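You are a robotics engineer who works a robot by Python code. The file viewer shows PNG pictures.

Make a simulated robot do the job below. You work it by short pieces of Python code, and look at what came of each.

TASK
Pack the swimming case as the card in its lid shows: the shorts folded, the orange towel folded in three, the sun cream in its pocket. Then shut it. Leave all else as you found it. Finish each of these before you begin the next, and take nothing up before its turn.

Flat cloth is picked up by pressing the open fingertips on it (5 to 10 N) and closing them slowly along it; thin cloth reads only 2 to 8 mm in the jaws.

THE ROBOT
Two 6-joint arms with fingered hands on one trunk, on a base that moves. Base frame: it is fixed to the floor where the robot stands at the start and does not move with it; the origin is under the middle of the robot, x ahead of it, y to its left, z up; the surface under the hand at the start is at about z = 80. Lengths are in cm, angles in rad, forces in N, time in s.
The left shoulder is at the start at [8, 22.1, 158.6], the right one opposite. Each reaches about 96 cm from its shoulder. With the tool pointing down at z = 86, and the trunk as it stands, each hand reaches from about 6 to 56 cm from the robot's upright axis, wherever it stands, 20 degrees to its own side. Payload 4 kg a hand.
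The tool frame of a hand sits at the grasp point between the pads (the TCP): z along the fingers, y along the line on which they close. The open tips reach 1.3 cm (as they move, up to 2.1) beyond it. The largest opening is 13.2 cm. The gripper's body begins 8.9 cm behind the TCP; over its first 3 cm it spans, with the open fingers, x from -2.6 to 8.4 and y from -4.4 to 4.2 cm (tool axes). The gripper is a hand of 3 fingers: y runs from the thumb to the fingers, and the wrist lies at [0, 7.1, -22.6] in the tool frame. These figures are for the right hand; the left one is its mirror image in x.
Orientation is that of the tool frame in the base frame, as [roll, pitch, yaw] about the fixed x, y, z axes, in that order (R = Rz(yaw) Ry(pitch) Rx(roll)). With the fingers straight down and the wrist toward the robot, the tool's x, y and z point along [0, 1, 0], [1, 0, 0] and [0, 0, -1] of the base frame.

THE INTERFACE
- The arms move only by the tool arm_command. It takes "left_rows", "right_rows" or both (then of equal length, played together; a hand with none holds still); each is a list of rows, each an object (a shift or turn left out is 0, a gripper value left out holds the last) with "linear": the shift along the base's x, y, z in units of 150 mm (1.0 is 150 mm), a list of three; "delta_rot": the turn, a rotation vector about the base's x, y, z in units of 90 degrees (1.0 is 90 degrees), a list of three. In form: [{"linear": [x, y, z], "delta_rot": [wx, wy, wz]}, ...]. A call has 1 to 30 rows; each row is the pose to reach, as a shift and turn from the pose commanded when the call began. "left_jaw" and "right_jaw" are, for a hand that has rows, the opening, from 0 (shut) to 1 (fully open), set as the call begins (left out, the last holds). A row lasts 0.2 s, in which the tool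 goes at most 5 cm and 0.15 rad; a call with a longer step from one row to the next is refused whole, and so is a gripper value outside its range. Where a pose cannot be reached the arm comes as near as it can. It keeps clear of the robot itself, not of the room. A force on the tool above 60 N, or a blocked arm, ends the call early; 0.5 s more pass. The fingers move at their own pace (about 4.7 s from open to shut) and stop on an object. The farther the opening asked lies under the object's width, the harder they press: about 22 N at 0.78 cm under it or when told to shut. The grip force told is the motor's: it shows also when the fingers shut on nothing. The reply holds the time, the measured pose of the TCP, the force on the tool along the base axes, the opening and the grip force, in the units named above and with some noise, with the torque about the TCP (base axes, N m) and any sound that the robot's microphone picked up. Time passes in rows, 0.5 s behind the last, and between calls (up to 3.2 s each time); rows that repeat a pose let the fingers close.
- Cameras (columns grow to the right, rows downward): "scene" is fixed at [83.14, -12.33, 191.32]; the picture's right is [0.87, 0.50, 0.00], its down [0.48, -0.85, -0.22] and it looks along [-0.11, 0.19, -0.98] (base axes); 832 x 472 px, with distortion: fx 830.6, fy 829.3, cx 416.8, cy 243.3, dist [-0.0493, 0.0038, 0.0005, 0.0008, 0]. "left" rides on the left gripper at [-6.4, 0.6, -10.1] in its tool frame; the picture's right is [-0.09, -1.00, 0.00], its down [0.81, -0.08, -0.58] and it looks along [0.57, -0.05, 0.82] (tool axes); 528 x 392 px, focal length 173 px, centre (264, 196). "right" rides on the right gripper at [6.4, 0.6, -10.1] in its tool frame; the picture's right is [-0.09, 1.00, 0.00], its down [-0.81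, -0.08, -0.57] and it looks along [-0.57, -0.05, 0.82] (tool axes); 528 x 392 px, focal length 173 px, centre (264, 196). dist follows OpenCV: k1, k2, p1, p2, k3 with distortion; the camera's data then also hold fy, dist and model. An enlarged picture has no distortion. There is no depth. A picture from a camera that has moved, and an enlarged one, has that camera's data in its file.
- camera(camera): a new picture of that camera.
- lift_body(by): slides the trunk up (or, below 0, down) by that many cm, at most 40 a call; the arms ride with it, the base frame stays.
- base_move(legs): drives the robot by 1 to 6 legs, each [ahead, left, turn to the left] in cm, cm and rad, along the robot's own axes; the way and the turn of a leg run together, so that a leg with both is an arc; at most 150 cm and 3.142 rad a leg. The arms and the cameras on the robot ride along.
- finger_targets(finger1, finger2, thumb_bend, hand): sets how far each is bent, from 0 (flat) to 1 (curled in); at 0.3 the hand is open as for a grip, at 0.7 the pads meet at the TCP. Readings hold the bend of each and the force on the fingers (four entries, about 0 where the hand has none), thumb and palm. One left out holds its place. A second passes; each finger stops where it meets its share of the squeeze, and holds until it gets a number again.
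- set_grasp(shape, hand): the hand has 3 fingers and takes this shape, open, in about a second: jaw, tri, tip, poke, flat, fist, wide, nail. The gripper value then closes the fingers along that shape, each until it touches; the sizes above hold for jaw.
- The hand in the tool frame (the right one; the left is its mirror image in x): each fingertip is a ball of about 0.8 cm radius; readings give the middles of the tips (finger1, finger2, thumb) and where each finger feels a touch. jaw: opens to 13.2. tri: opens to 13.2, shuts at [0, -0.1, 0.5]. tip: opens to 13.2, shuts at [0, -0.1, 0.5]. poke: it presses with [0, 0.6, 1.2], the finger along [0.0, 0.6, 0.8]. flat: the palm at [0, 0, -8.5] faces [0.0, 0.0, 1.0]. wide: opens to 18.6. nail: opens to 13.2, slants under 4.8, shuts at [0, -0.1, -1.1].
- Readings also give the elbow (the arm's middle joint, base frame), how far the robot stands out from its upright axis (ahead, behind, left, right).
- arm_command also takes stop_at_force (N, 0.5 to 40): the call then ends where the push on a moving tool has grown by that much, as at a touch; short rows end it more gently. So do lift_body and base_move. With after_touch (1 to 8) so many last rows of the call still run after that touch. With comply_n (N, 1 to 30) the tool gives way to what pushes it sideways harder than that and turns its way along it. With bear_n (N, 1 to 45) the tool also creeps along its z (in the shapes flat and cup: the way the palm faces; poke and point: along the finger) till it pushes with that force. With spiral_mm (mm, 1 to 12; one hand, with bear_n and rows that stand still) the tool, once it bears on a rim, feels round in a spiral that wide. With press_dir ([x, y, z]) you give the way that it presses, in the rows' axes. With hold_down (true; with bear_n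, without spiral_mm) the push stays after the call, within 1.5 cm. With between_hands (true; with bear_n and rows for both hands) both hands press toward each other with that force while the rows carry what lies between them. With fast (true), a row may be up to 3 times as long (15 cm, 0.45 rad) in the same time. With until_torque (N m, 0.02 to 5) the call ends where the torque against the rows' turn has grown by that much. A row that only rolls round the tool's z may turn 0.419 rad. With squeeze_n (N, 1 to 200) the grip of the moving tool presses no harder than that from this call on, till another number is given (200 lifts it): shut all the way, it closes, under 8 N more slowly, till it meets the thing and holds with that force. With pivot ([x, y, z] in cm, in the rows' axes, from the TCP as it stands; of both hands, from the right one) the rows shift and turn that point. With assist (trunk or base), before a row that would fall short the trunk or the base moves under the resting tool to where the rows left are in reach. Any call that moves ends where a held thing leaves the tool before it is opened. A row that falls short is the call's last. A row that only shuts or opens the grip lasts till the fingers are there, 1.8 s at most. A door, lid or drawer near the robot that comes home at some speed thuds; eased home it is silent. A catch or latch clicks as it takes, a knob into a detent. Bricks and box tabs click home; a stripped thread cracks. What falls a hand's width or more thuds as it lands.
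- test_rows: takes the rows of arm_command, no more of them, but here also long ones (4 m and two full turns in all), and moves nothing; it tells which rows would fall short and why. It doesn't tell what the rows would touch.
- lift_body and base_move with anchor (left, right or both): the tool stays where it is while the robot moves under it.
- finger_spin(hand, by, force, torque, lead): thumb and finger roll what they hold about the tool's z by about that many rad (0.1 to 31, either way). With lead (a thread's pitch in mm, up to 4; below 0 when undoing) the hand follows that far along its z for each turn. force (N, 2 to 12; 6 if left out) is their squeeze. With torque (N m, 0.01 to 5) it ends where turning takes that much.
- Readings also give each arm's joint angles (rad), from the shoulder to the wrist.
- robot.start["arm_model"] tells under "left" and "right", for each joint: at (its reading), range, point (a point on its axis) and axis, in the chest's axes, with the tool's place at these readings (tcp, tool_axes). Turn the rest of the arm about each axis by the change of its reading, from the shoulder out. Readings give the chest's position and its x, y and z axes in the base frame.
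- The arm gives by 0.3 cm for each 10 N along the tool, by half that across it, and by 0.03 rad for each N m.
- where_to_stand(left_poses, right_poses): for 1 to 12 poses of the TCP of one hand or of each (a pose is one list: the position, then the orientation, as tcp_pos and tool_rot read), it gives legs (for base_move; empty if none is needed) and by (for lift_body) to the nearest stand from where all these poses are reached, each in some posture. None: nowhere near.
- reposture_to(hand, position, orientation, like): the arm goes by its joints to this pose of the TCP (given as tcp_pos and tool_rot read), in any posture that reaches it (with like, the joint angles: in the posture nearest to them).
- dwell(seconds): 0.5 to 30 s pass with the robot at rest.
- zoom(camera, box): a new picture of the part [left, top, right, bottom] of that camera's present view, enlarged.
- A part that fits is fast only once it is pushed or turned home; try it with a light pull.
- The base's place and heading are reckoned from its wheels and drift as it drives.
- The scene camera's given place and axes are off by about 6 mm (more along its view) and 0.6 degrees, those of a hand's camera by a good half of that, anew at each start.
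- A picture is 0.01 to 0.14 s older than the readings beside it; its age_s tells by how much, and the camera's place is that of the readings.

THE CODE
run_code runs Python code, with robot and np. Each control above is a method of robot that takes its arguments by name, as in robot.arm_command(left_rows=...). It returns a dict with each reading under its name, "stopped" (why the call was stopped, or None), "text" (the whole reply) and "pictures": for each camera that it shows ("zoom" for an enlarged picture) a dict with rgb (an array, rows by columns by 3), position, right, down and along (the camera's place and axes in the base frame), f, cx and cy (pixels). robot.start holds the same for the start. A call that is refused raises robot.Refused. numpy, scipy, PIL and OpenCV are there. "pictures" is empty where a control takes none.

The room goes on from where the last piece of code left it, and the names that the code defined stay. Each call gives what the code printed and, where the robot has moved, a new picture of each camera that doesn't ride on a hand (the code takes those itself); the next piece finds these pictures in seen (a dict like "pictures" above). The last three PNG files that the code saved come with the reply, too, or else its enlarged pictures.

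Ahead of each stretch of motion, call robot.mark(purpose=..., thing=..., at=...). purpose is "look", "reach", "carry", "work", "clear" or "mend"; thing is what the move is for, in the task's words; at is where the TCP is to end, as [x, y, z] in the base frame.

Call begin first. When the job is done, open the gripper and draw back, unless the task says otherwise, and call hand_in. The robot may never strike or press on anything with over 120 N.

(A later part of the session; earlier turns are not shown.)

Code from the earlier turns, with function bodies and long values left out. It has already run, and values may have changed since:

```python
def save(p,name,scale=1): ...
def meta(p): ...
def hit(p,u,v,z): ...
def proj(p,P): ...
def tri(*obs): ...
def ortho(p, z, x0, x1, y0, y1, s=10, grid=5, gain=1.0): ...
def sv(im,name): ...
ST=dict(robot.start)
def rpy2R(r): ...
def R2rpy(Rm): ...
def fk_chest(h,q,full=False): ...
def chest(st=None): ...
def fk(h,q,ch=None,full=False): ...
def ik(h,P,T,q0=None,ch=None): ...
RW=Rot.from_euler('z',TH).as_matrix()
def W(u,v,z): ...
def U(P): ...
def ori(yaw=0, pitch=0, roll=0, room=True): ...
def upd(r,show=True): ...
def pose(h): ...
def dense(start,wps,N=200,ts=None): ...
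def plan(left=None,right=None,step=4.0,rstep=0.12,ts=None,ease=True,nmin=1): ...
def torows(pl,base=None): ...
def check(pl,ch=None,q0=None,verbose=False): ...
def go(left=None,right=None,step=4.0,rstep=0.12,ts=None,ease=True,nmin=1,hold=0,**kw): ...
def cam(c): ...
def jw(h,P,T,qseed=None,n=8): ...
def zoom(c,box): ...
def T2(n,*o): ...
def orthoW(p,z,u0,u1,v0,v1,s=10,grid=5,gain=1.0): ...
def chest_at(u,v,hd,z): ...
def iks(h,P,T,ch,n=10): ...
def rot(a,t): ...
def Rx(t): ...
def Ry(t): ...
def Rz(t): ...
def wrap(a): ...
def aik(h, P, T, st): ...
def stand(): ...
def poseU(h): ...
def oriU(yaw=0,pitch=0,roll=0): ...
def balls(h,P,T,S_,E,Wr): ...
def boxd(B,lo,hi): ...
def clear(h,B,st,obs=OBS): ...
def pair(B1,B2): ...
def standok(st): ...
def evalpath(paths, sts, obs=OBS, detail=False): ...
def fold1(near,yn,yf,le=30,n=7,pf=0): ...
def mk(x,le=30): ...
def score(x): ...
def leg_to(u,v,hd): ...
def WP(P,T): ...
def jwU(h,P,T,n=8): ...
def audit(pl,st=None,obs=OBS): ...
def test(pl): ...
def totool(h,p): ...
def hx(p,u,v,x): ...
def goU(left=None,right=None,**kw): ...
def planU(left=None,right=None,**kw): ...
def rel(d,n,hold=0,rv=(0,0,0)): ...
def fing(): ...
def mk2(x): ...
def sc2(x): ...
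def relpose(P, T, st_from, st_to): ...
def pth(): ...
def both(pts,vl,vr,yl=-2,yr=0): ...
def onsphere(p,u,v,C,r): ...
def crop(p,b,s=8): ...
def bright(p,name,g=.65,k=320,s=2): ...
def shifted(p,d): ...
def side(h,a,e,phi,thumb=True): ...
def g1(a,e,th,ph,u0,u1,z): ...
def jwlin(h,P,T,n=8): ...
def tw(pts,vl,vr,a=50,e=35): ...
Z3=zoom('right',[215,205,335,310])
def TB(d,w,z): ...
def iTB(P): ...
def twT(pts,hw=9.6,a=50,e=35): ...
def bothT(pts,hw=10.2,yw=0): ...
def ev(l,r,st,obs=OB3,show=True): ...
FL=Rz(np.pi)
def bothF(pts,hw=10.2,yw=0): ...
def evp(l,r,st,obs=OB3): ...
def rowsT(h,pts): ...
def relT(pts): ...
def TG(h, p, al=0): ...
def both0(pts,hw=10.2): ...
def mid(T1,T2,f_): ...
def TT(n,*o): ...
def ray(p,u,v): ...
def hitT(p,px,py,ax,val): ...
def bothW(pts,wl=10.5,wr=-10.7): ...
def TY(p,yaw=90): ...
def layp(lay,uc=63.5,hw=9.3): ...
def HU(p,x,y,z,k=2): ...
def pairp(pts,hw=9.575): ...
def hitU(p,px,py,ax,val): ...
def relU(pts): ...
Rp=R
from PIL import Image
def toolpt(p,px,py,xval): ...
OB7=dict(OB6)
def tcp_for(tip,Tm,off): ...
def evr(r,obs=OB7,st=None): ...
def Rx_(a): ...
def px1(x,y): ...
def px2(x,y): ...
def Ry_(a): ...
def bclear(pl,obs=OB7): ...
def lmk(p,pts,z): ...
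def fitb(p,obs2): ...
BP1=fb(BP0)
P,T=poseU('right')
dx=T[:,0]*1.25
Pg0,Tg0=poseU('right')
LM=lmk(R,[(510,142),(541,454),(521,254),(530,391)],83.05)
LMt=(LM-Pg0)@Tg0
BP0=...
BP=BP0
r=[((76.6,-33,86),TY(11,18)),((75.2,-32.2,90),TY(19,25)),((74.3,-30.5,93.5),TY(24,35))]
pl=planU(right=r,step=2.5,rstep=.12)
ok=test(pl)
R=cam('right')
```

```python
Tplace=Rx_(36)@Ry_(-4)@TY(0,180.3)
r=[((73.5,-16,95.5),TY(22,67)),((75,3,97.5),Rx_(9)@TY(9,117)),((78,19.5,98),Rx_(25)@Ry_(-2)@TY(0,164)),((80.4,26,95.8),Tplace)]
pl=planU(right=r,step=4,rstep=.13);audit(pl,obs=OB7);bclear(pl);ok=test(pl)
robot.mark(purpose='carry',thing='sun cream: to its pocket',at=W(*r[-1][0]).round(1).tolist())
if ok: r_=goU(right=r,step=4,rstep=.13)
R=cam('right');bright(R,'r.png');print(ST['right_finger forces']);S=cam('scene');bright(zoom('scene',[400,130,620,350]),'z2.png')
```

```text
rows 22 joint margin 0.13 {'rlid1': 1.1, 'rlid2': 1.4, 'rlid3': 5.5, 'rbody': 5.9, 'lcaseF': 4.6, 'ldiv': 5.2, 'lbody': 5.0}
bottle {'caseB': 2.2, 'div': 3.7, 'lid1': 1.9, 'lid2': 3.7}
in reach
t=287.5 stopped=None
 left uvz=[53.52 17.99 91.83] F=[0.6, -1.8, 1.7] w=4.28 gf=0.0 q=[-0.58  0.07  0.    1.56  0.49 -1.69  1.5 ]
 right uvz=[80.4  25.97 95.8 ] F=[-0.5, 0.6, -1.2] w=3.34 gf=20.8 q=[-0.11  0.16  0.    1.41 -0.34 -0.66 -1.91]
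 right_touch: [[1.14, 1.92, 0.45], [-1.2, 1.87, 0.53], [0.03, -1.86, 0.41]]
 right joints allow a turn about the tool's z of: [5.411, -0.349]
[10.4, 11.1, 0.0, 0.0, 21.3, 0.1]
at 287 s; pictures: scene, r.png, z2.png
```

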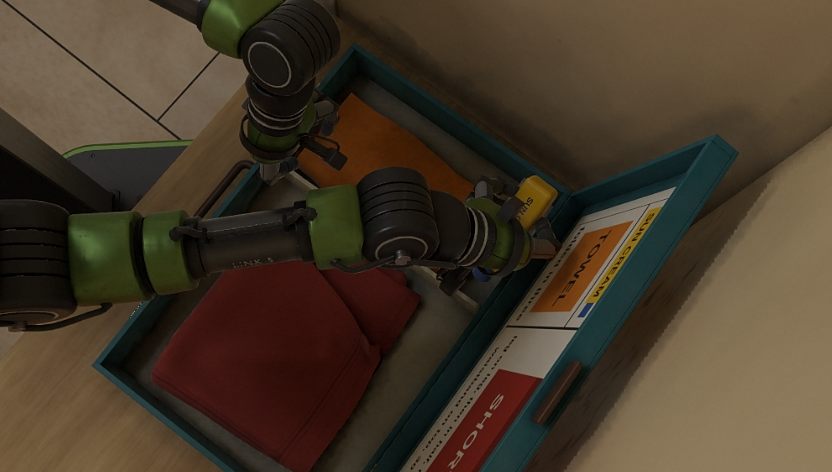

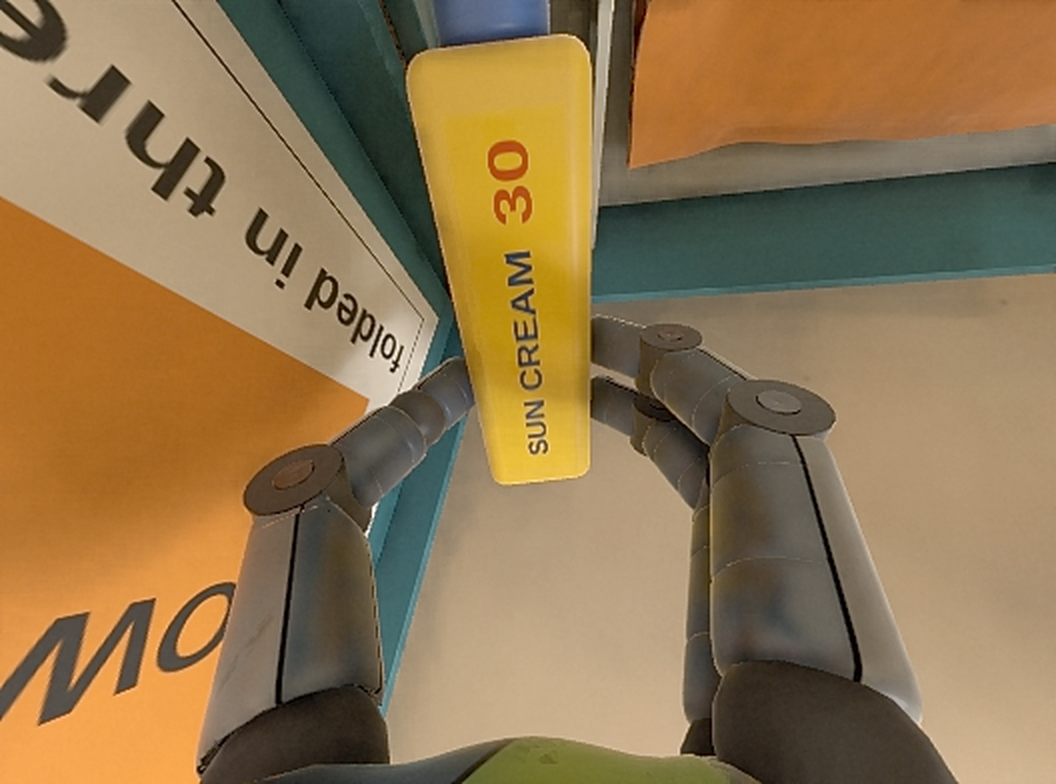

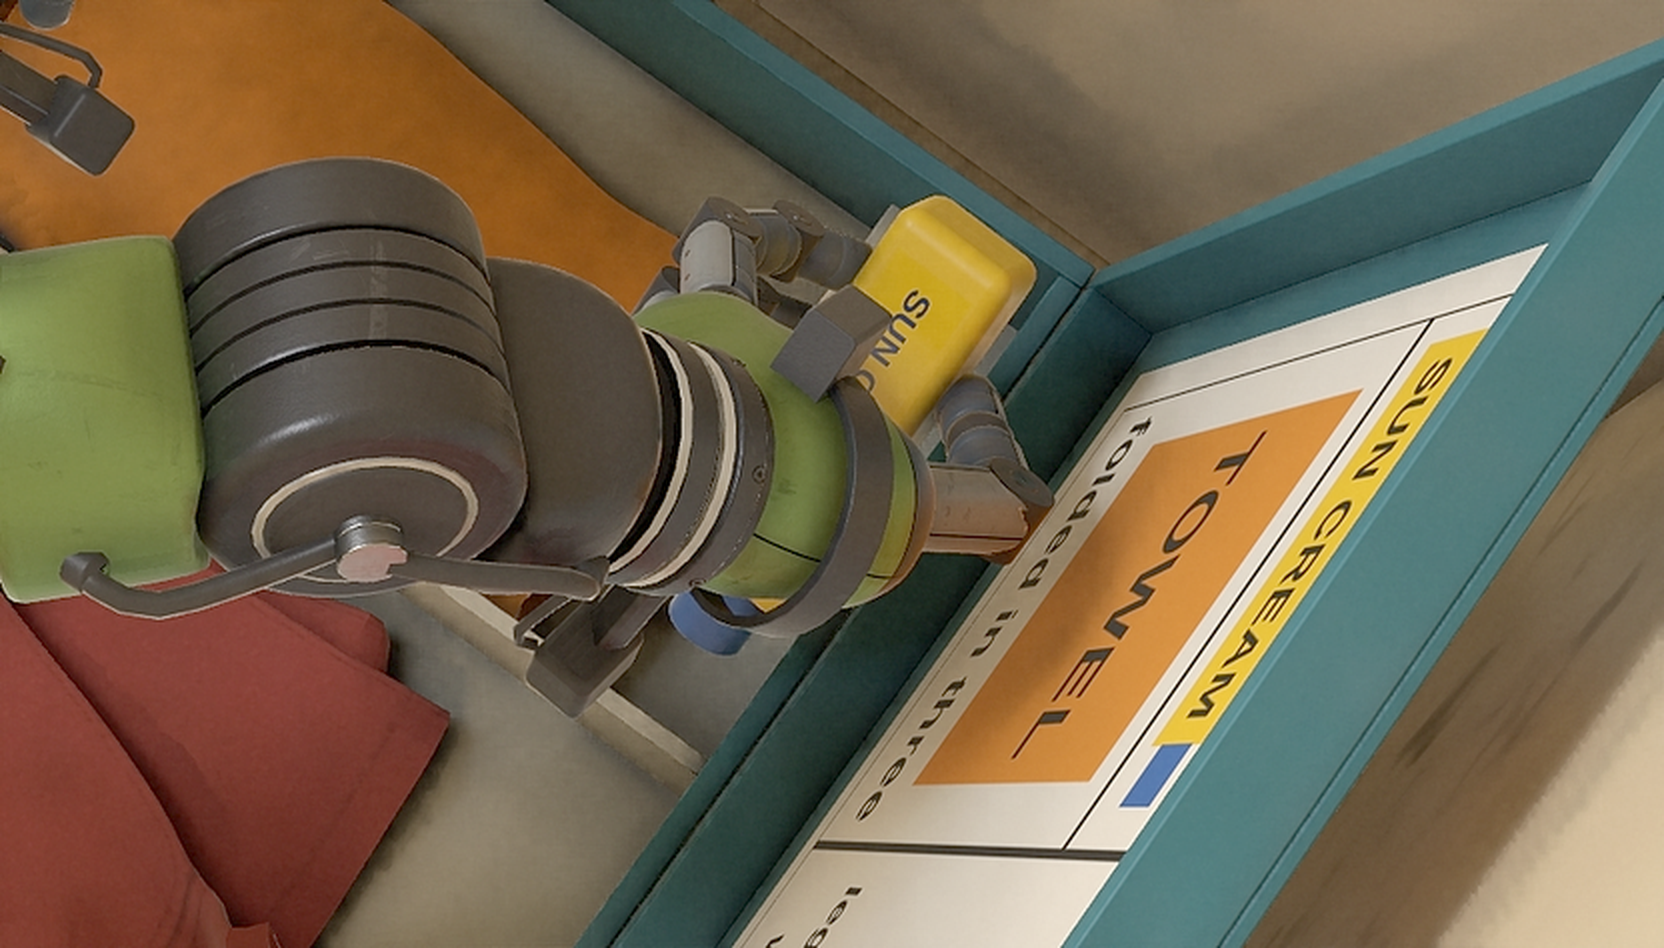

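```python
print(U(R['position']))
Z1=zoom('right',[150,0,350,150]);bright(Z1,'z1.png')
print('pdiv top front edge',HU(R,612,0,84.3),HU(R,597,210,84.3),'back edge',HU(R,597,0,84.3),HU(R,593,240,84.3),'floor',HU(R,599,208,80.7),HU(R,1056,165,80.7))
print('left rim',HU(R,593,298,87.3),HU(R,593,303,87.3),'hinge',HU(R,384,0,87.5),HU(R,402,50,87.5))
T2('card corner',(R,438/2,319/2),(Rp,700/2,512/2)) 
T2('towel rect corner',(R,367/2,399/2),(Rp,700/2,633/2))
P,T=poseU('right');print((P+BP@T.T).round(1))
```

```text
[ 79.19346593  14.89125766 100.21      ]
pdiv top front edge [77.2, 21.8, 84.3] [77.0, 30.4, 84.3] back edge [77.7, 21.8, 84.3] [77.1, 32.6, 84.3] floor [76.4, 33.7, 80.7] [49.5, 33.6, 80.7]
left rim [77.2, 34.4, 87.3] [77.2, 35.0, 87.3] hinge [83.6, 19.8, 87.5] [83.6, 20.8, 87.5]
card corner [84.5 27.6 91.9] [0.45, 0.45]
towel rect corner [85.  24.1 96.9] [0.18, 0.18]
[[82.2 28.8 99. ]
 [82.3 30.4 96.8]
 [78.3 28.9 98.8]
 [78.5 30.5 96.6]
 [82.2 23.8 95.4]
 [82.3 25.4 93.1]
 [78.3 23.9 95.2]
 [78.5 25.6 92.9]
 [82.2 18.9 91.9]
 [82.3 20.5 89.6]
 [78.4 19.  91.7]
 [78.5 20.7 89.4]
 [79.1 17.8 89.1]
 [81.5 17.7 89.2]
 [80.4 18.5 88.2]
 [80.3 17.  90.1]]
at 287 s; pictures: z1.png
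```

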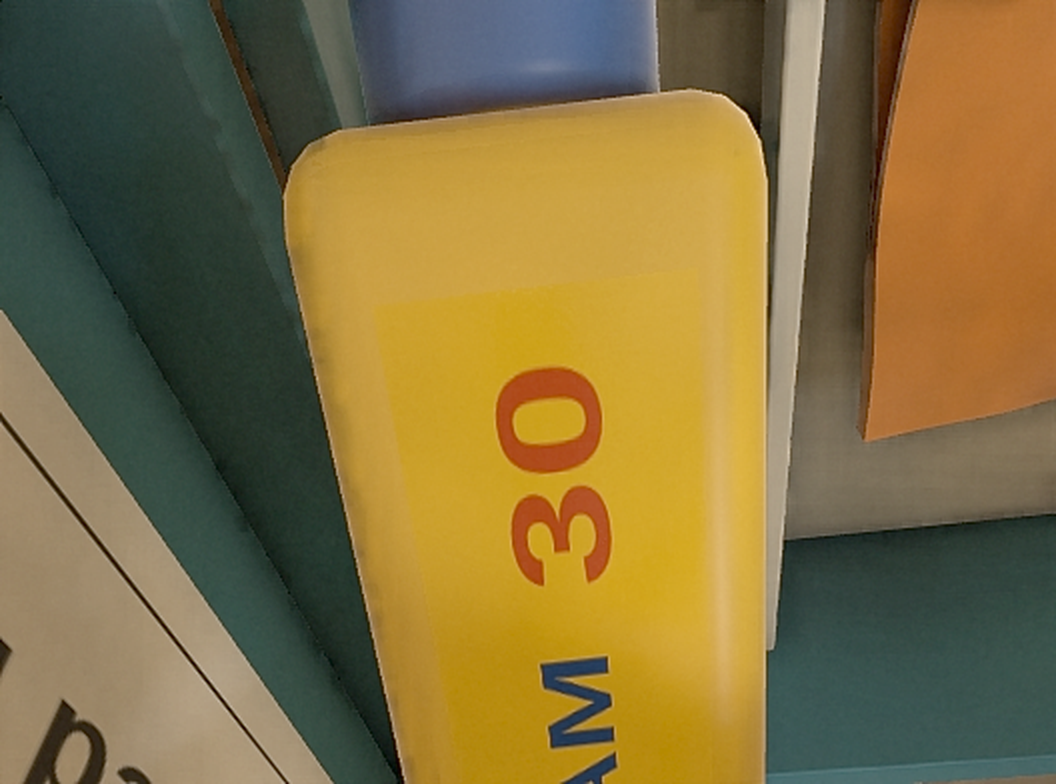

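```python
def hitP(p,x,y,P0,n,k=2):
    o,d=ray(p,x/k,y/k);o=U(o);d=RW.T@d;n=np.array(n,float);return (o+d*((np.array(P0)-o)@n)/(d@n)).round(1)
print('rim inner edge',HU(Z1,295,0,87.3),HU(Z1,338,125,87.3),'hinge',HU(Z1,218,0,87.5),'back floor',HU(Z1,316,0,80.7))
n_=(np.sin(np.radians(10)),0,np.cos(np.radians(10)))
print('lid lower wall rim',hitP(Z1,160,0,(83.9,0,88.1),n_),'panel corner',hitP(Z1,0,98,(83.9,0,88.1),n_),hitP(Z1,400,770,(83.9,0,88.1),n_))
# letters of the card seen in both right-hand views
T2('f of folded',(R,400/2,362/2),(S,437/1.5*0+579.5,226.0))
T2('e end of three',(R,20/2,35/2),(Rp,521/2,621/2))
T2('h',(R,160/2,140/2),(Rp,584/2,610/2))
T2('in n',(R,262/2,247/2),(Rp,622/2,596/2))
```

```text
rim inner edge [82.9, 19.9, 87.3] [82.9, 20.9, 87.3] hinge [83.6, 19.7, 87.5] back floor [84.5, 22.5, 80.7]
lid lower wall rim [84.  19.5 88.1] panel corner [86.3 20.1 87.7] [85.9 32.4 87.7]
f of folded [85.9 28.3 94.2] [0.52, 0.52]
e end of three [85.8 16.5 94.3] [0.45, 0.45]
h [87.  19.2 93.5] [0.39, 0.39]
in n [87.4 21.9 93.4] [0.08, 0.08]
at 287 s; pictures: none, as the robot has not moved
```

```python
Tplace=Rx_(38)@Ry_(-7)@TY(0,180.3)
r=[((80.45,25.6,92),Tplace),((80.45,25.0,89.8),Tplace)]
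print((np.array([80.45,24.9,88.8])+BP@Tplace.T).round(1)[[0,1,2,3,9,11,14,15]])
pl=planU(right=r,step=1.5,rstep=.05);ok=test(pl)
robot.mark(purpose='carry',thing='sun cream: into its pocket',at=W(80.45,24.9,88.7).round(1).tolist())
if ok:
    r_=goU(right=r+[((80.45,24.9,88.5),Tplace)],step=.8,rstep=.05,stop_at_force=3.5)
R=cam('right');bright(R,'r.png');print(ST['right_finger forces'],ST['right_bend']);S=cam('scene');bright(zoom('scene',[400,130,620,350]),'z2.png')
```

```text
[[82.1 27.5 92.2]
 [82.5 29.2 90. ]
 [78.3 27.8 91.8]
 [78.7 29.5 89.6]
 [82.5 19.6 82.5]
 [78.7 19.9 82.1]
 [80.6 17.7 80.9]
 [80.3 16.2 82.8]]
in reach
t=291.4 stopped=stopped in row 11 (right hand): the force on the tool changed by as much as was asked; the commanded pose now lies on the row's line, as far along as the tool got
 left uvz=[53.51 18.01 91.83] F=[0.5, -1.3, 1.2] w=4.28 gf=0.0 q=[-0.58  0.07  0.    1.56  0.49 -1.69  1.5 ]
 right uvz=[80.39 24.9  88.71] F=[-0.8, 1.3, 0.9] w=3.34 gf=21.0 q=[-0.11  0.16  0.    1.17 -0.64 -0.41 -1.58]
 right_touch: [[1.12, 1.89, 0.45], [-1.24, 1.87, 0.43], [-0.08, -1.97, 0.44]]
 right joints allow a turn about the tool's z of: [5.585, -0.175]
 stopped in row 11 (right hand): the force on the tool changed by as much as was asked; the commanded pose now lies on the row's line, as far along as the tool got
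[10.7, 11.1, 0.0, 0.1, 23.7, 0.1] [0.6, 0.6, 0.6]
at 291 s; pictures: scene, r.png, z2.png
```

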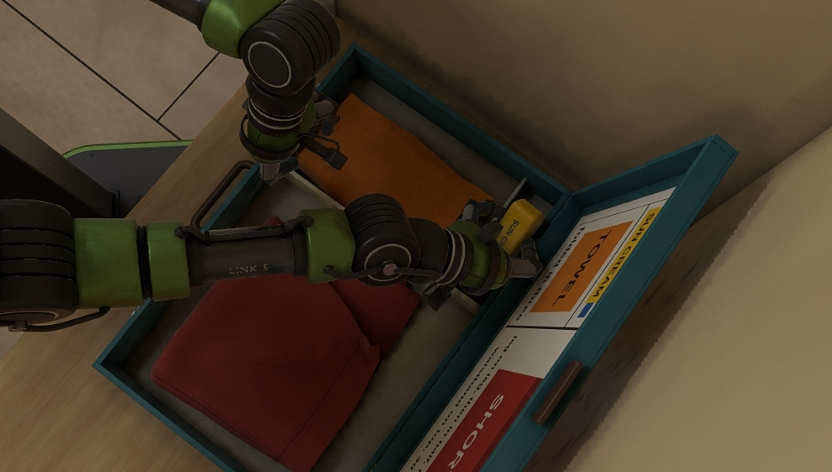

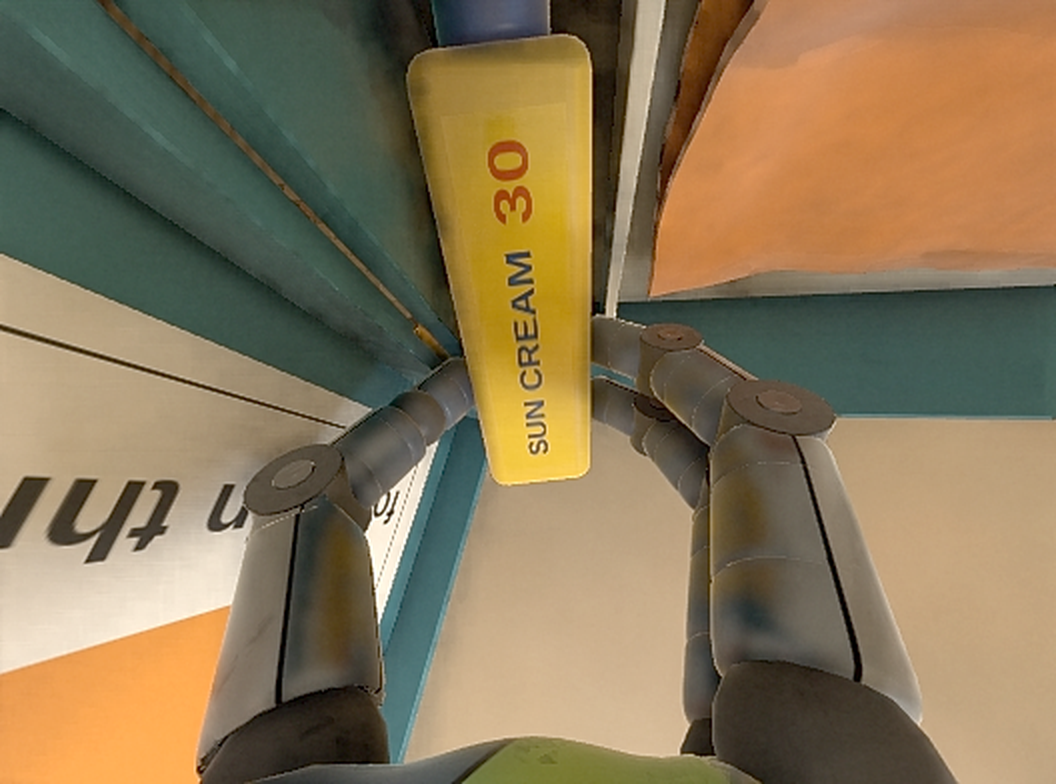

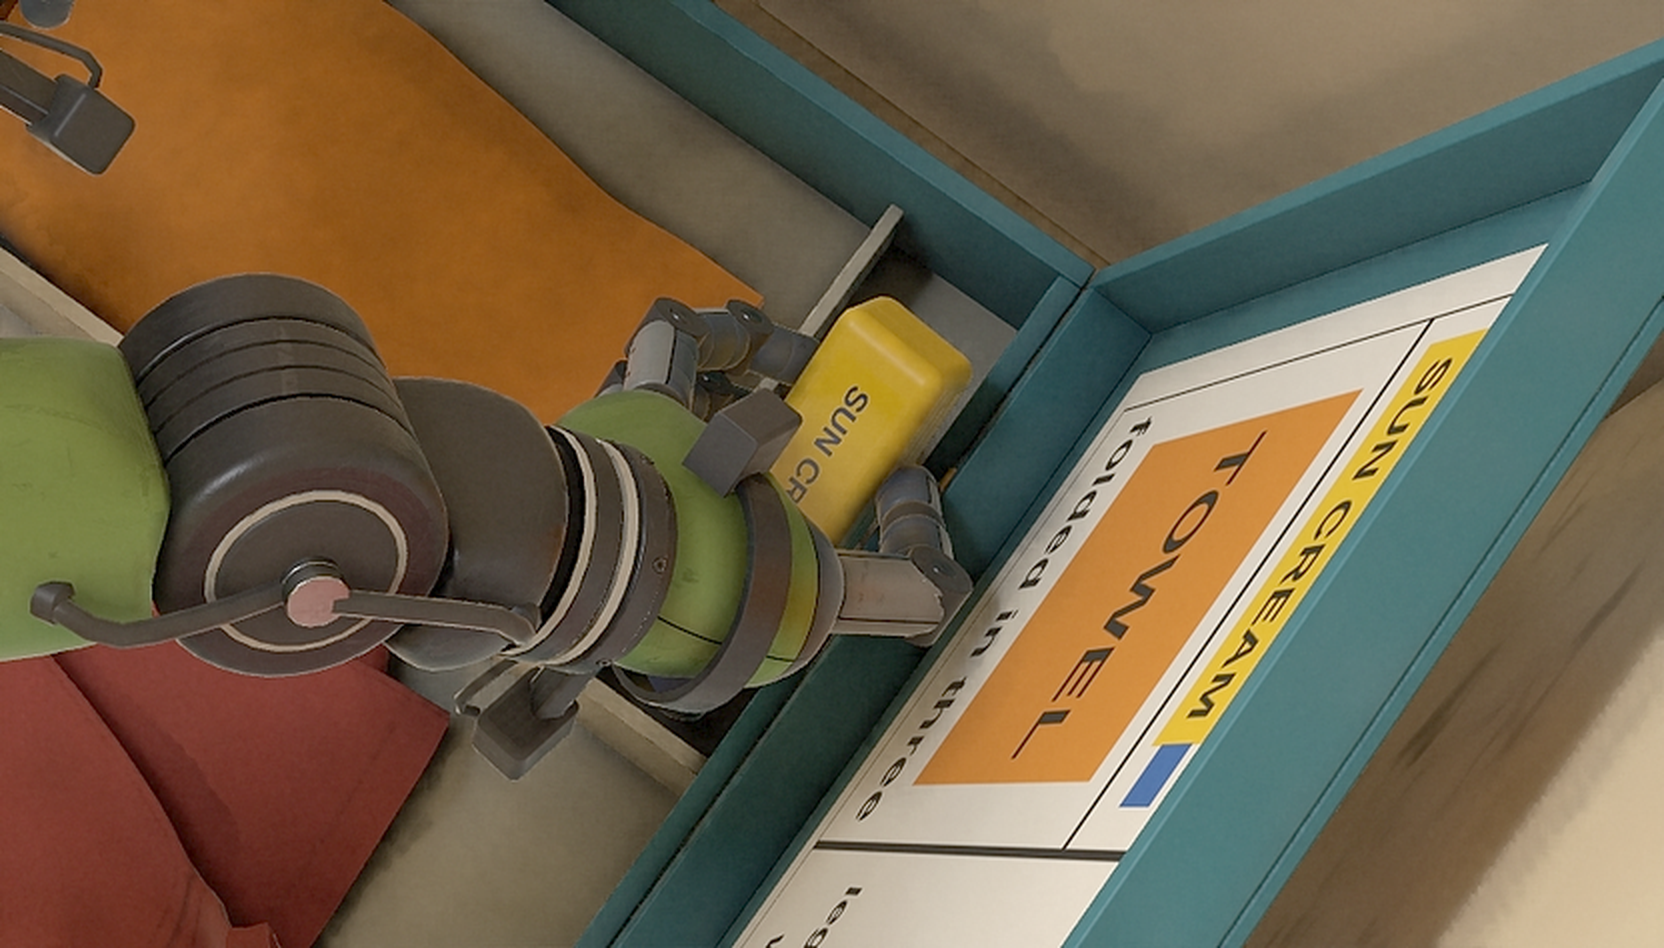

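```python
robot.mark(purpose='clear',thing='sun cream: let go in its pocket',at=W(80.4,24.9,88.7).round(1).tolist())
r0=robot.finger_targets(finger1=.54,finger2=.54,hand='right');r_=upd(r0);print([x for x in r0['text'].split('\n') if 'sound' in x.lower()],[k for k in r0 if 'sound' in k.lower() or 'hear' in k.lower()])
R=cam('right');bright(R,'r.png');S=cam('scene');bright(zoom('scene',[400,130,620,350]),'z2.png')
```

```text
t=292.6 stopped=None
 left uvz=[53.5  17.98 91.83] F=[0.4, -1.3, 1.0] w=4.28 gf=0.0 q=[-0.58  0.07  0.    1.56  0.49 -1.69  1.5 ]
 right uvz=[80.4  24.87 88.71] F=[-0.9, 0.9, 0.8] w=4.51 gf=0.2 q=[-0.11  0.16  0.    1.17 -0.64 -0.41 -1.58]
 left_mean force: [0.61, -1.34, 1.11]
 right_mean force: [-0.86, 0.84, 1.14]
 right_touch: [-, -, [0.47, -3.07, 0.89]]
[] []
at 293 s; pictures: scene, r.png, z2.png
```

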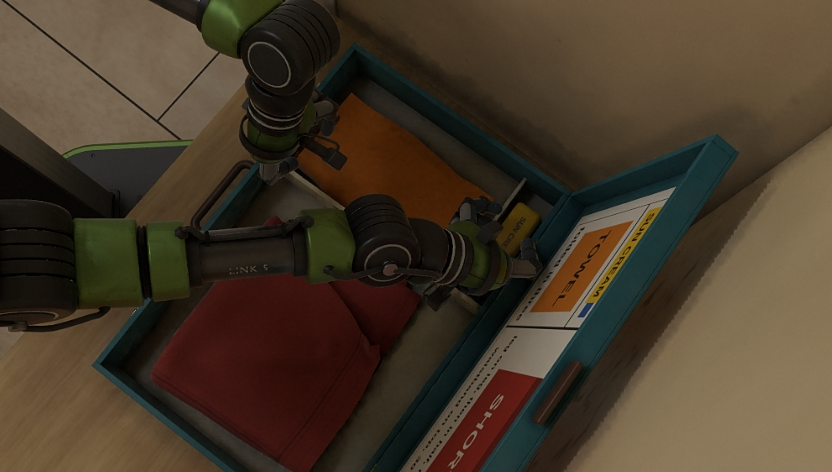

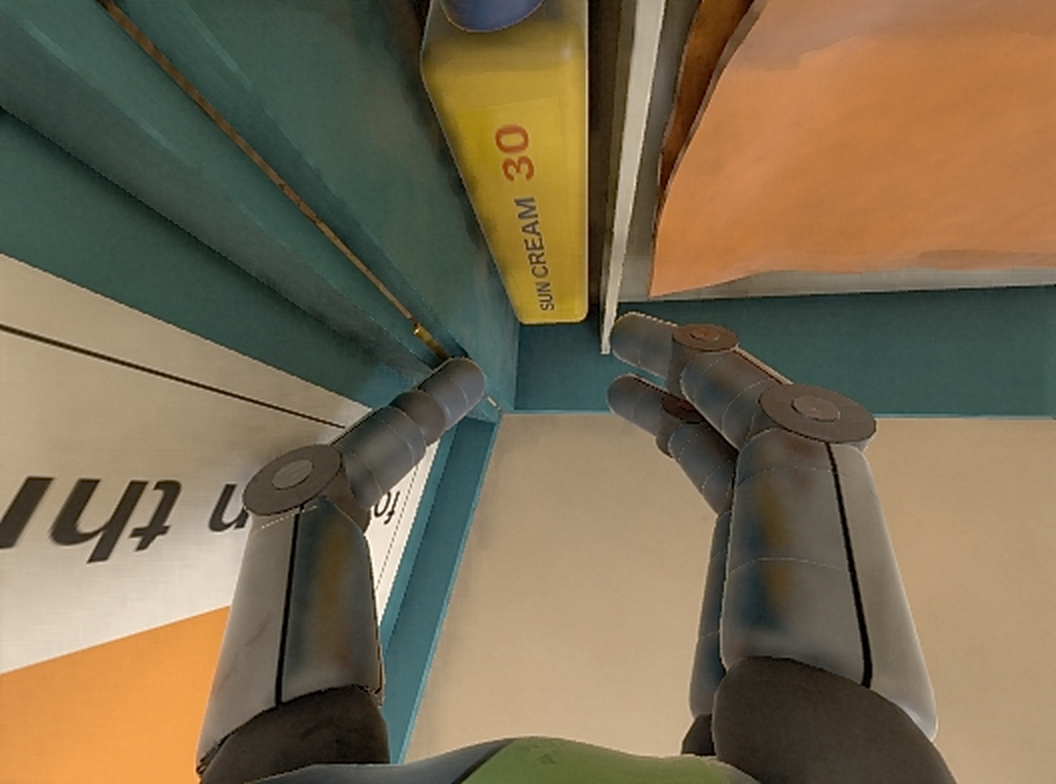

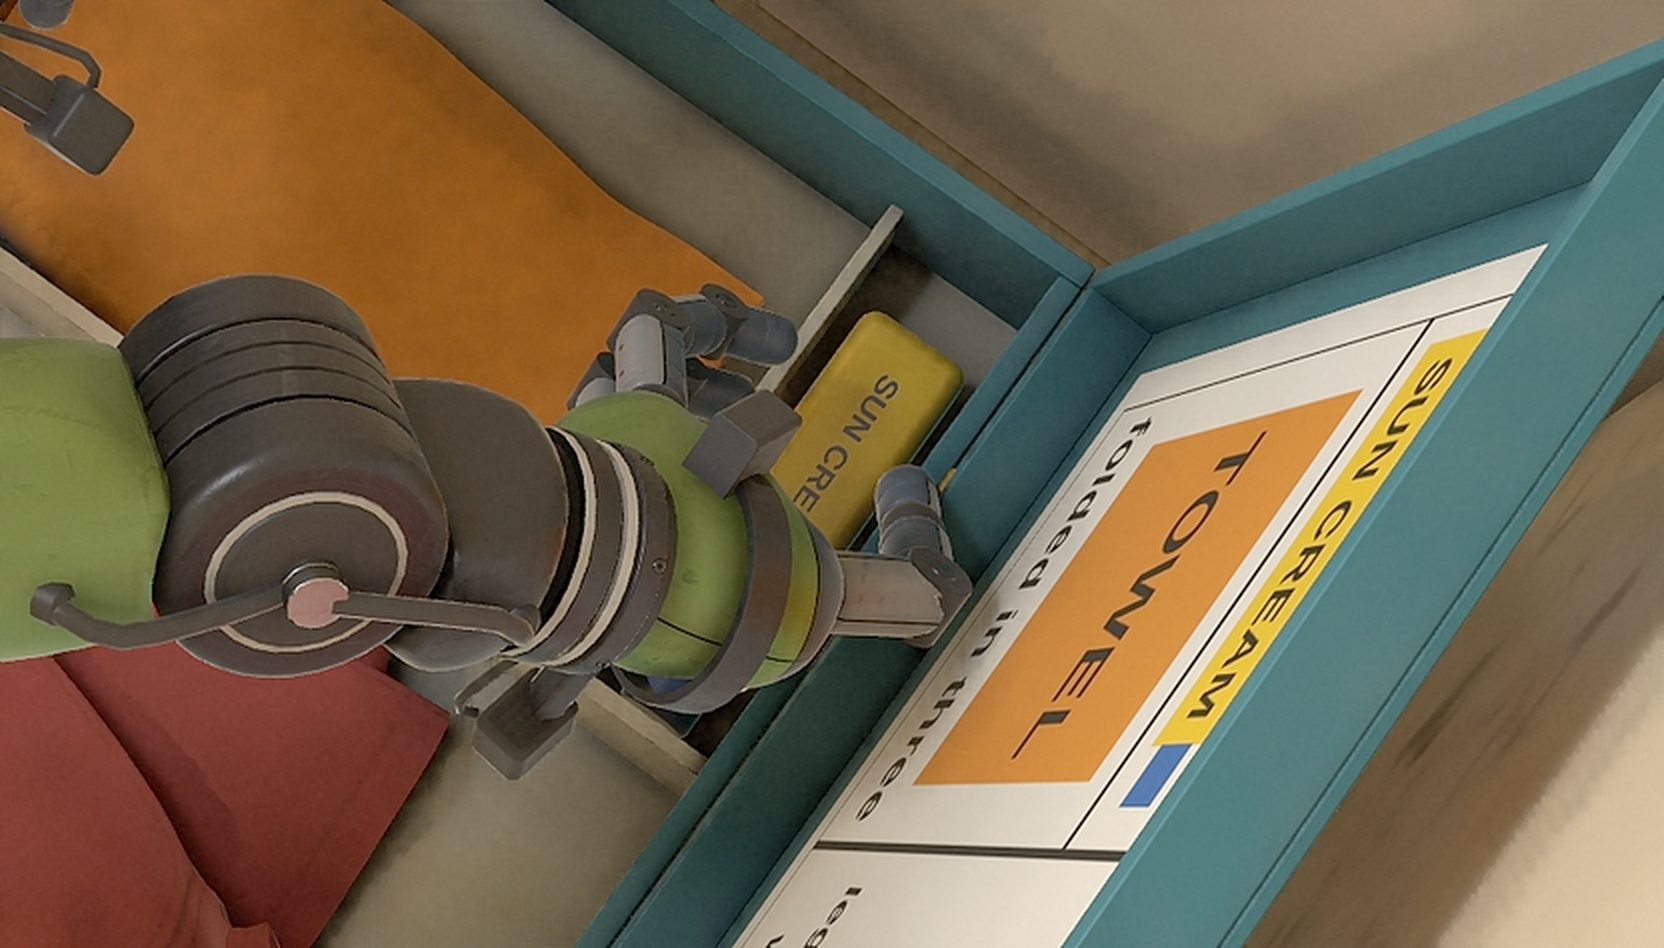

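```python
ZT=zoom('scene',[505,340,615,440]);bright(ZT,'z1.png');print(ZT['rgb'].shape)
Image.fromarray(np.asarray(Z3['rgb']).astype('uint8')).resize((1056,784),Image.BICUBIC).save('z3.png');print(Z3['rgb'].shape,U(Z3['position']))
print('hinge in scene',U(hit(S,572,193,87.5)),'front-left',U(hit(S,354,43.5,87.3)),'front-right',U(hit(S,92.5,366,87.3)))
```

```text
(474, 832, 3)
(392, 528, 3) [ 26.79953829 -63.22506424 124.57      ]
hinge in scene [82.2529794  33.84931492 87.5       ] front-left [46.44832825 33.89397637 87.3       ] front-right [ 46.63930066 -20.39209154  87.3       ]
at 293 s; pictures: z1.png, z3.png
```

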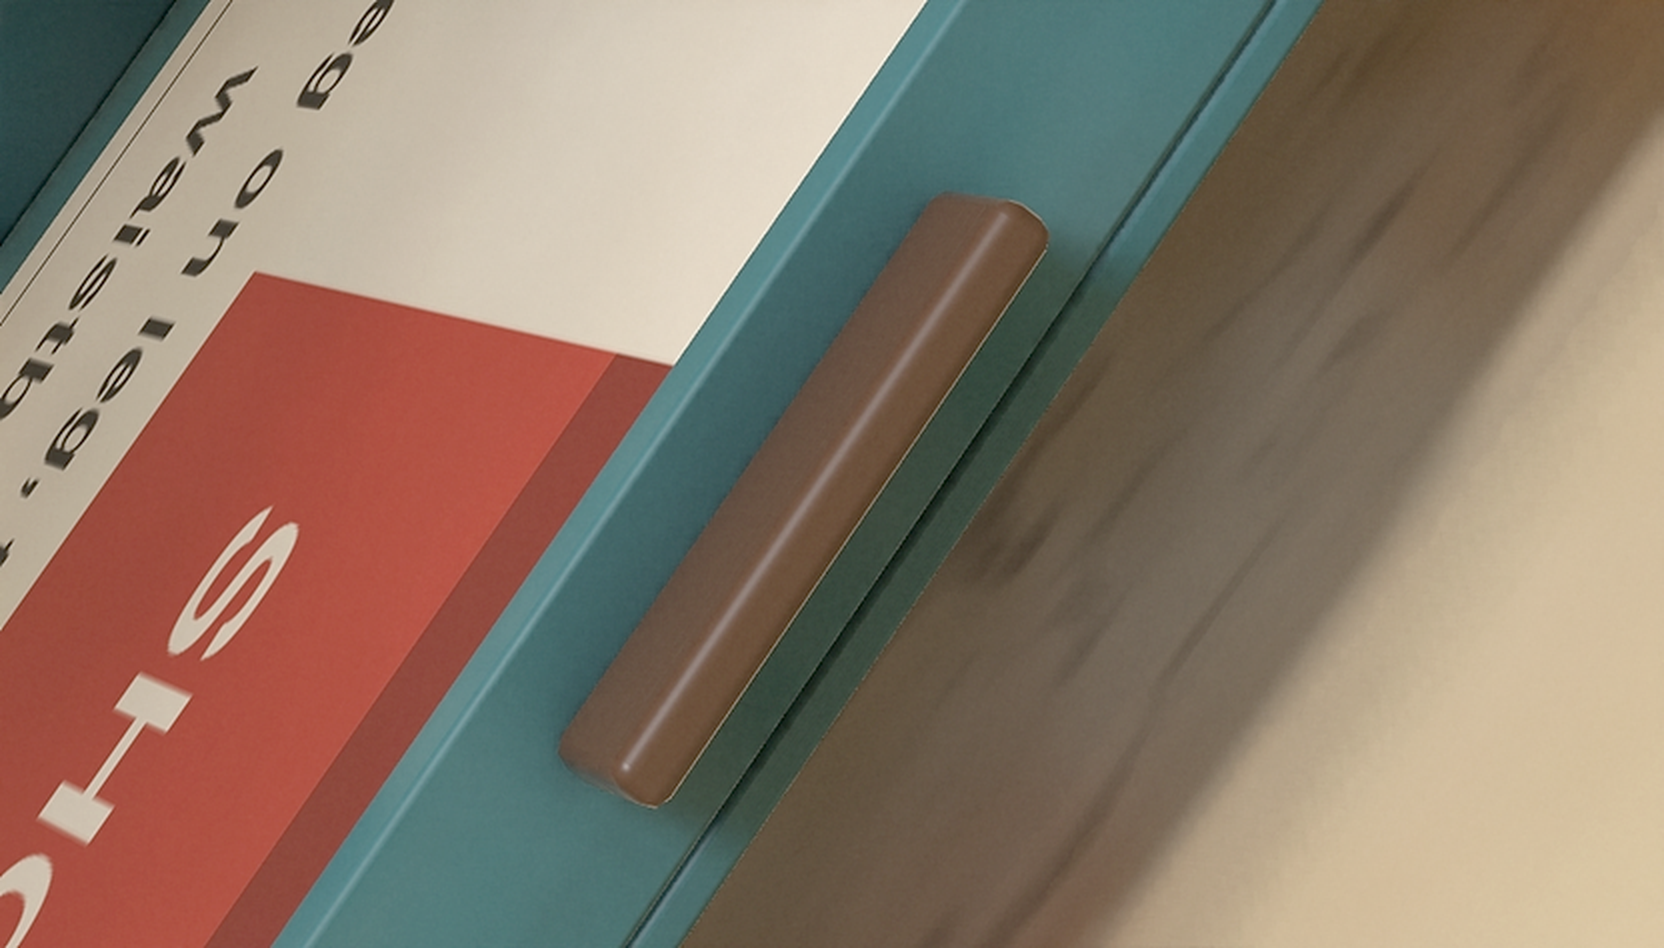

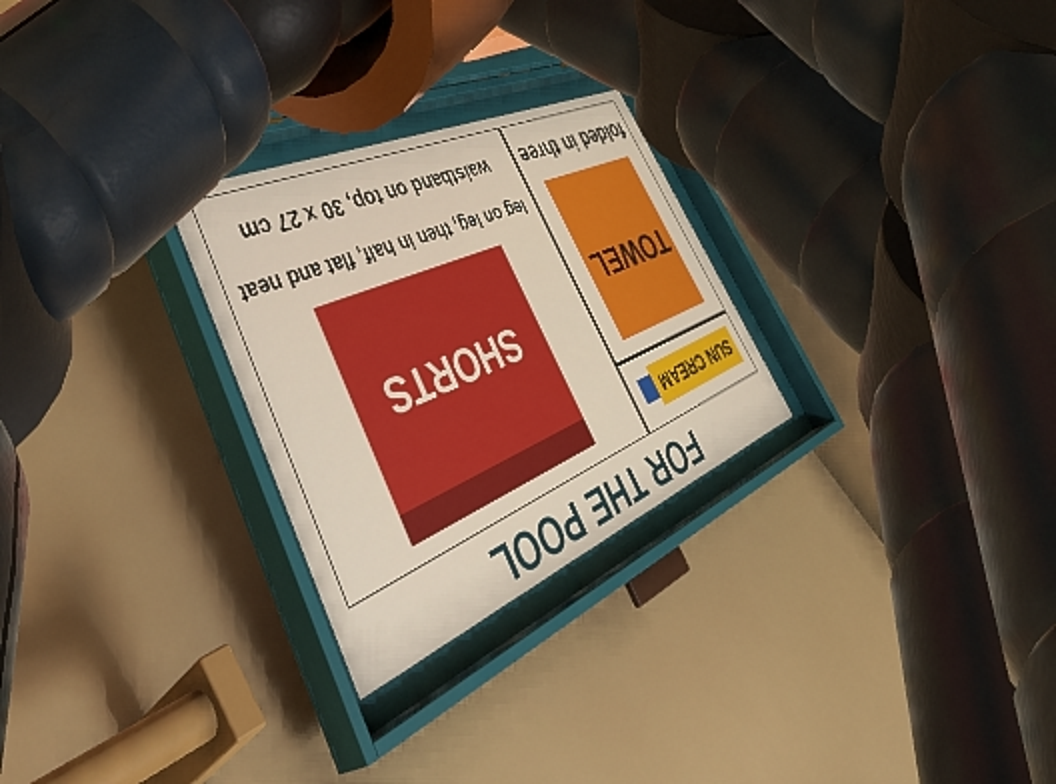

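```python
c_=hitU(S,716,135.5,1,33.9);print('rim corner by v',c_.round(1),np.hypot(c_[0]-82.25,c_[2]-87.5),np.degrees(np.arctan2(c_[2]-87.5,82.25-c_[0])))
def lidc(P_,H,th): 
    th=np.radians(th);d=np.array(P_)-H;return np.array([-d[0]*np.cos(th)+d[2]*np.sin(th),d[1]+H[1],d[0]*np.sin(th)+d[2]*np.cos(th)]).round(2)
Hs=np.array([82.25,0,87.5])
for th in(100,101):
    er=np.array([-np.cos(np.radians(th)),0,np.sin(np.radians(th))])
    f_=lambda x,y,rad:lidc(hitP(ZT,x,y,Hs+er*rad,er),Hs,th)
    print(th,'rim edge',f_(680,360,35.7),'back edge',f_(960,545,35.7),'tab base',f_(557,750,35.7),f_(935,195,35.7),[('tip',rad,f_(615,775,rad),f_(668,805,rad),f_(1005,198,rad)) for rad in(38,38.5)])
T2('rim corner',(S,716,135.5),(Z3,843/2,424/2))
T2('tab tip right',(ZT,615/2,778/2),(Z3,646/2,605/2));T2('tab tip left',(ZT,1000/2,198/2),(Z3,690/2,568/2))
print('Z3 rim corners',hitU(Z3,843/2,424/2,1,34.3).round(1),hitU(Z3,371/2,764/2,1,-19.6).round(1),'back',hitU(Z3,340/2,773/2,1,-19.6).round(1),'tab',hitU(Z3,646/2,605/2,1,4.4).round(1),hitU(Z3,636/2,608/2,1,4.4).round(1),hitU(Z3,690/2,568/2,1,10.3).round(1))
```

```text
rim corner by v [ 90.2  33.9 121.9] 35.261605365871795 103.01479143294779
100 rim edge [35.7   7.1   1.47] back edge [35.71  7.3   4.42] tab base [35.67  3.7   2.49] [35.67  9.7   2.49] [('tip', 38, array([37.99,  3.7 ,  2.39]), array([37.98,  3.7 ,  2.9 ]), array([37.99,  9.6 ,  2.39])), ('tip', 38.5, array([38.48,  3.6 ,  2.3 ]), array([38.47,  3.7 ,  2.81]), array([38.47,  9.5 ,  2.2 ]))]
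101 rim edge [35.72  7.1   0.85] back edge [35.68  7.3   3.81] tab base [35.71  3.7   1.87] [35.71  9.7   1.87] [('tip', 38, array([38.03,  3.7 ,  1.73]), array([38.03,  3.7 ,  2.24]), array([38.03,  9.6 ,  1.73])), ('tip', 38.5, array([38.52,  3.6 ,  1.63]), array([38.52,  3.7 ,  2.14]), array([38.5 ,  9.5 ,  1.53]))]
rim corner [ 90.5  33.2 122.5] [0.5, 0.5]
tab tip right [ 91.4   3.6 124.2] [0.16, 0.16]
tab tip left [ 91.5   9.4 124. ] [0.4, 0.4]
Z3 rim corners [ 91.8  34.3 122.4] [ 91.2 -19.6 122.4] back [ 94.  -19.6 121.8] tab [ 92.4   4.4 124.2] [ 93.3   4.4 123.9] [ 92.8  10.3 124. ]
at 293 s; pictures: none, as the robot has not moved
```

```python
HG=np.array([83.6,0,87.5])
def lidpt(th,rad,dep,v=7.2):
    t=np.radians(th);return HG+np.array([-np.cos(t)*rad+np.sin(t)*dep,v,np.sin(t)*rad+np.cos(t)*dep])
def lidT(h,p,al,flip):
    s=1 if h=='left' else -1
    T_=oriU(0,p)@Ry(np.radians(-s*al));return T_@FL if flip else T_
OB8={k:v for k,v in OB7.items() if not k.startswith('lid')};OB8['back']=((97,-200,0),(200,200,300))
sch=[(102.6,28),(93,12),(80,18),(65,28),(50,40),(35,52),(20,62),(10,68),(0,74)]
def lidpath(h,al,flip,sch=sch): 
    out=[]
    for th,p in sch:
        T_=lidT(h,p,al,flip);out.append((lidpt(th,37.1,1.3)-T_@np.array([0,0,.45]),T_))
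    return out
s0=stand();res=[]
for h in('left','right'):
  for flip in(1,0):
    for al in(-25,-12,0,12,25):
      for st in[s0[:3]+(z,) for z in(154.2,148)]+[(u_,v_,hd,z) for u_ in(12,4,-4) for v_ in(-7,-16) for hd in(40,15) for z in(154.2,148)]:
        pth=lidpath(h,al,flip);jm,cl,br=evalpath({h:pth},[st]*len(pth),OB8,True)
        if jm>0.03:
            q=np.array(br[h]);res.append((h,flip,al,np.round(st,0).tolist(),round(float(jm),2),round(float(np.abs(np.diff(q,axis=0)).max()),2),round(float(np.abs(q[:,5]).min()),2),{k:round(float(v),1) for k,v in cl.items() if v<2}))
res.sort(key=lambda x:(-x[3][0],-x[4]))
for x in res[:45]: print(x)
```

```text
('left', 1, -25, [21.0, -7.0, 40.0, 154.0], 0.16, 0.62, 0.83, {'lback': 2.0, 'lcaseF': 1.2, 'lbody': -0.4})
('left', 1, -25, [21.0, -7.0, 40.0, 148.0], 0.16, 0.6, 0.92, {'lback': 2.0, 'lcaseF': 1.2, 'lbody': -0.1})
('left', 1, 25, [21.0, -7.0, 40.0, 154.0], 0.11, 1.13, 0.42, {'lback': 2.0, 'lcaseF': 1.2})
('left', 1, 25, [21.0, -7.0, 40.0, 148.0], 0.09, 1.16, 0.44, {'lback': 2.0, 'lcaseF': 1.2})
('left', 1, -12, [21.0, -7.0, 40.0, 154.0], 0.07, 0.8, 0.76, {'lcaseF': 1.3, 'lbody': 0.7})
('left', 1, -12, [21.0, -7.0, 40.0, 148.0], 0.05, 0.71, 0.79, {'lcaseF': 1.3, 'lbody': 1.0})
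('right', 1, 25, [12, -16, 15, 148], 0.37, 0.54, 0.87, {'rback': 2.0, 'rcaseF': 1.2})
('left', 1, -25, [12, -7, 15, 148], 0.29, 0.58, 0.95, {'lback': 2.0, 'lcaseF': 1.2})
('right', 1, 12, [12, -7, 15, 148], 0.27, 0.49, 1.05, {'rcaseF': 1.3})
('right', 1, 25, [12, -7, 15, 148], 0.23, 0.66, 0.94, {'rback': 2.0, 'rcaseF': 1.2})
('left', 1, -25, [12.0, -16.0, 15.0, 154.0], 0.22, 0.81, 0.8, {'lback': 2.0, 'lcaseF': 1.2})
('left', 1, 25, [12.0, -16.0, 15.0, 154.0], 0.22, 0.81, 0.8, {'lback': 2.0, 'lcaseF': 1.2, 'lbody': -1.8})
('left', 1, -25, [12, -16, 15, 148], 0.2, 0.75, 0.81, {'lback': 2.0, 'lcaseF': 1.2})
('left', 1, 25, [12, -16, 15, 148], 0.2, 0.75, 0.81, {'lback': 2.0, 'lcaseF': 1.2, 'lbody': -3.6})
('left', 1, -25, [12.0, -7.0, 15.0, 154.0], 0.18, 0.6, 0.85, {'lback': 2.0, 'lcaseF': 1.2})
('right', 1, 25, [12, -16, 40, 148], 0.18, 0.54, 1.07, {'rback': 2.0, 'rcaseF': 1.2})
('right', 1, 25, [12.0, -7.0, 15.0, 154.0], 0.16, 0.68, 0.81, {'rback': 2.0, 'rcaseF': 1.2})
('right', 1, 0, [12, -7, 15, 148], 0.13, 0.5, 1.11, {'rcaseF': 1.4})
('right', 1, 12, [12, -16, 15, 148], 0.13, 0.61, 0.98, {'rcaseF': 1.3, 'rbody': 1.5})
('right', 1, 12, [12, -16, 40, 148], 0.1, 0.48, 1.17, {'rcaseF': 1.3})
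('left', 1, 25, [12.0, -7.0, 15.0, 154.0], 0.09, 1.22, 0.37, {'lback': 2.0, 'lcaseF': 1.2})
('left', 1, -12, [12.0, -7.0, 15.0, 154.0], 0.08, 0.78, 0.82, {'lcaseF': 1.3})
('left', 1, -12, [12, -7, 15, 148], 0.07, 0.71, 0.84, {'lcaseF': 1.3})
('left', 1, 25, [12, -7, 15, 148], 0.07, 1.28, 0.39, {'lback': 2.0, 'lcaseF': 1.2})
('right', 1, 25, [12.0, -7.0, 40.0, 154.0], 0.05, 0.69, 0.86, {'rback': 2.0, 'rcaseF': 1.2})
('right', 1, 12, [4, -7, 15, 148], 0.36, 0.54, 0.85, {'rcaseF': 1.3})
('right', 1, 25, [4, -16, 15, 148], 0.34, 0.6, 0.64, {'rback': 2.0, 'rcaseF': 1.2})
('right', 1, 0, [4, -7, 15, 148], 0.31, 0.5, 0.91, {'rcaseF': 1.4})
('right', 1, 25, [4, -7, 15, 148], 0.31, 0.73, 0.68, {'rback': 2.0, 'rcaseF': 1.2})
('right', 1, 12, [4, -16, 40, 148], 0.3, 0.48, 1.01, {'rcaseF': 1.3})
('right', 1, 25, [4, -16, 40, 148], 0.27, 0.66, 0.92, {'rback': 2.0, 'rcaseF': 1.2})
('right', 1, 25, [4.0, -7.0, 40.0, 154.0], 0.21, 0.96, 0.68, {'rback': 2.0, 'rcaseF': 1.2})
('right', 1, 12, [4.0, -7.0, 40.0, 154.0], 0.18, 0.63, 0.93, {'rcaseF': 1.3})
('right', 1, 0, [4, -7, 40, 148], 0.15, 0.51, 1.12, {'rcaseF': 1.4})
('right', 1, 0, [4, -16, 40, 148], 0.15, 0.52, 1.08, {'rcaseF': 1.4})
('right', 1, 12, [4, -7, 40, 148], 0.15, 0.61, 1.07, {'rcaseF': 1.3})
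('right', 1, 12, [4, -16, 15, 148], 0.11, 0.62, 0.72, {'rcaseF': 1.3, 'rbody': 1.3})
('right', 1, 25, [4.0, -7.0, 15.0, 154.0], 0.11, 0.84, 0.63, {'rback': 2.0, 'rcaseF': 1.2})
('right', 1, 25, [4, -7, 40, 148], 0.1, 0.89, 0.76, {'rback': 2.0, 'rcaseF': 1.2})
('right', 1, 25, [4.0, -16.0, 40.0, 154.0], 0.08, 0.69, 0.78, {'rback': 2.0, 'rcaseF': 1.2})
('right', 1, 0, [4.0, -7.0, 40.0, 154.0], 0.07, 0.67, 1.01, {'rcaseF': 1.4})
('right', 1, -12, [4, -7, 15, 148], 0.05, 0.65, 0.94, {'rcaseF': 1.3, 'rbody': 0.9})
('right', 1, 12, [-4, -16, 40, 148], 0.38, 0.53, 0.8, {'rcaseF': 1.3})
('right', 1, 25, [-4, -16, 40, 148], 0.33, 0.71, 0.68, {'rback': 2.0, 'rcaseF': 1.2})
('right', 1, 0, [-4, -16, 40, 148], 0.29, 0.55, 0.85, {'rcaseF': 1.4})
at 293 s; pictures: none, as the robot has not moved
```

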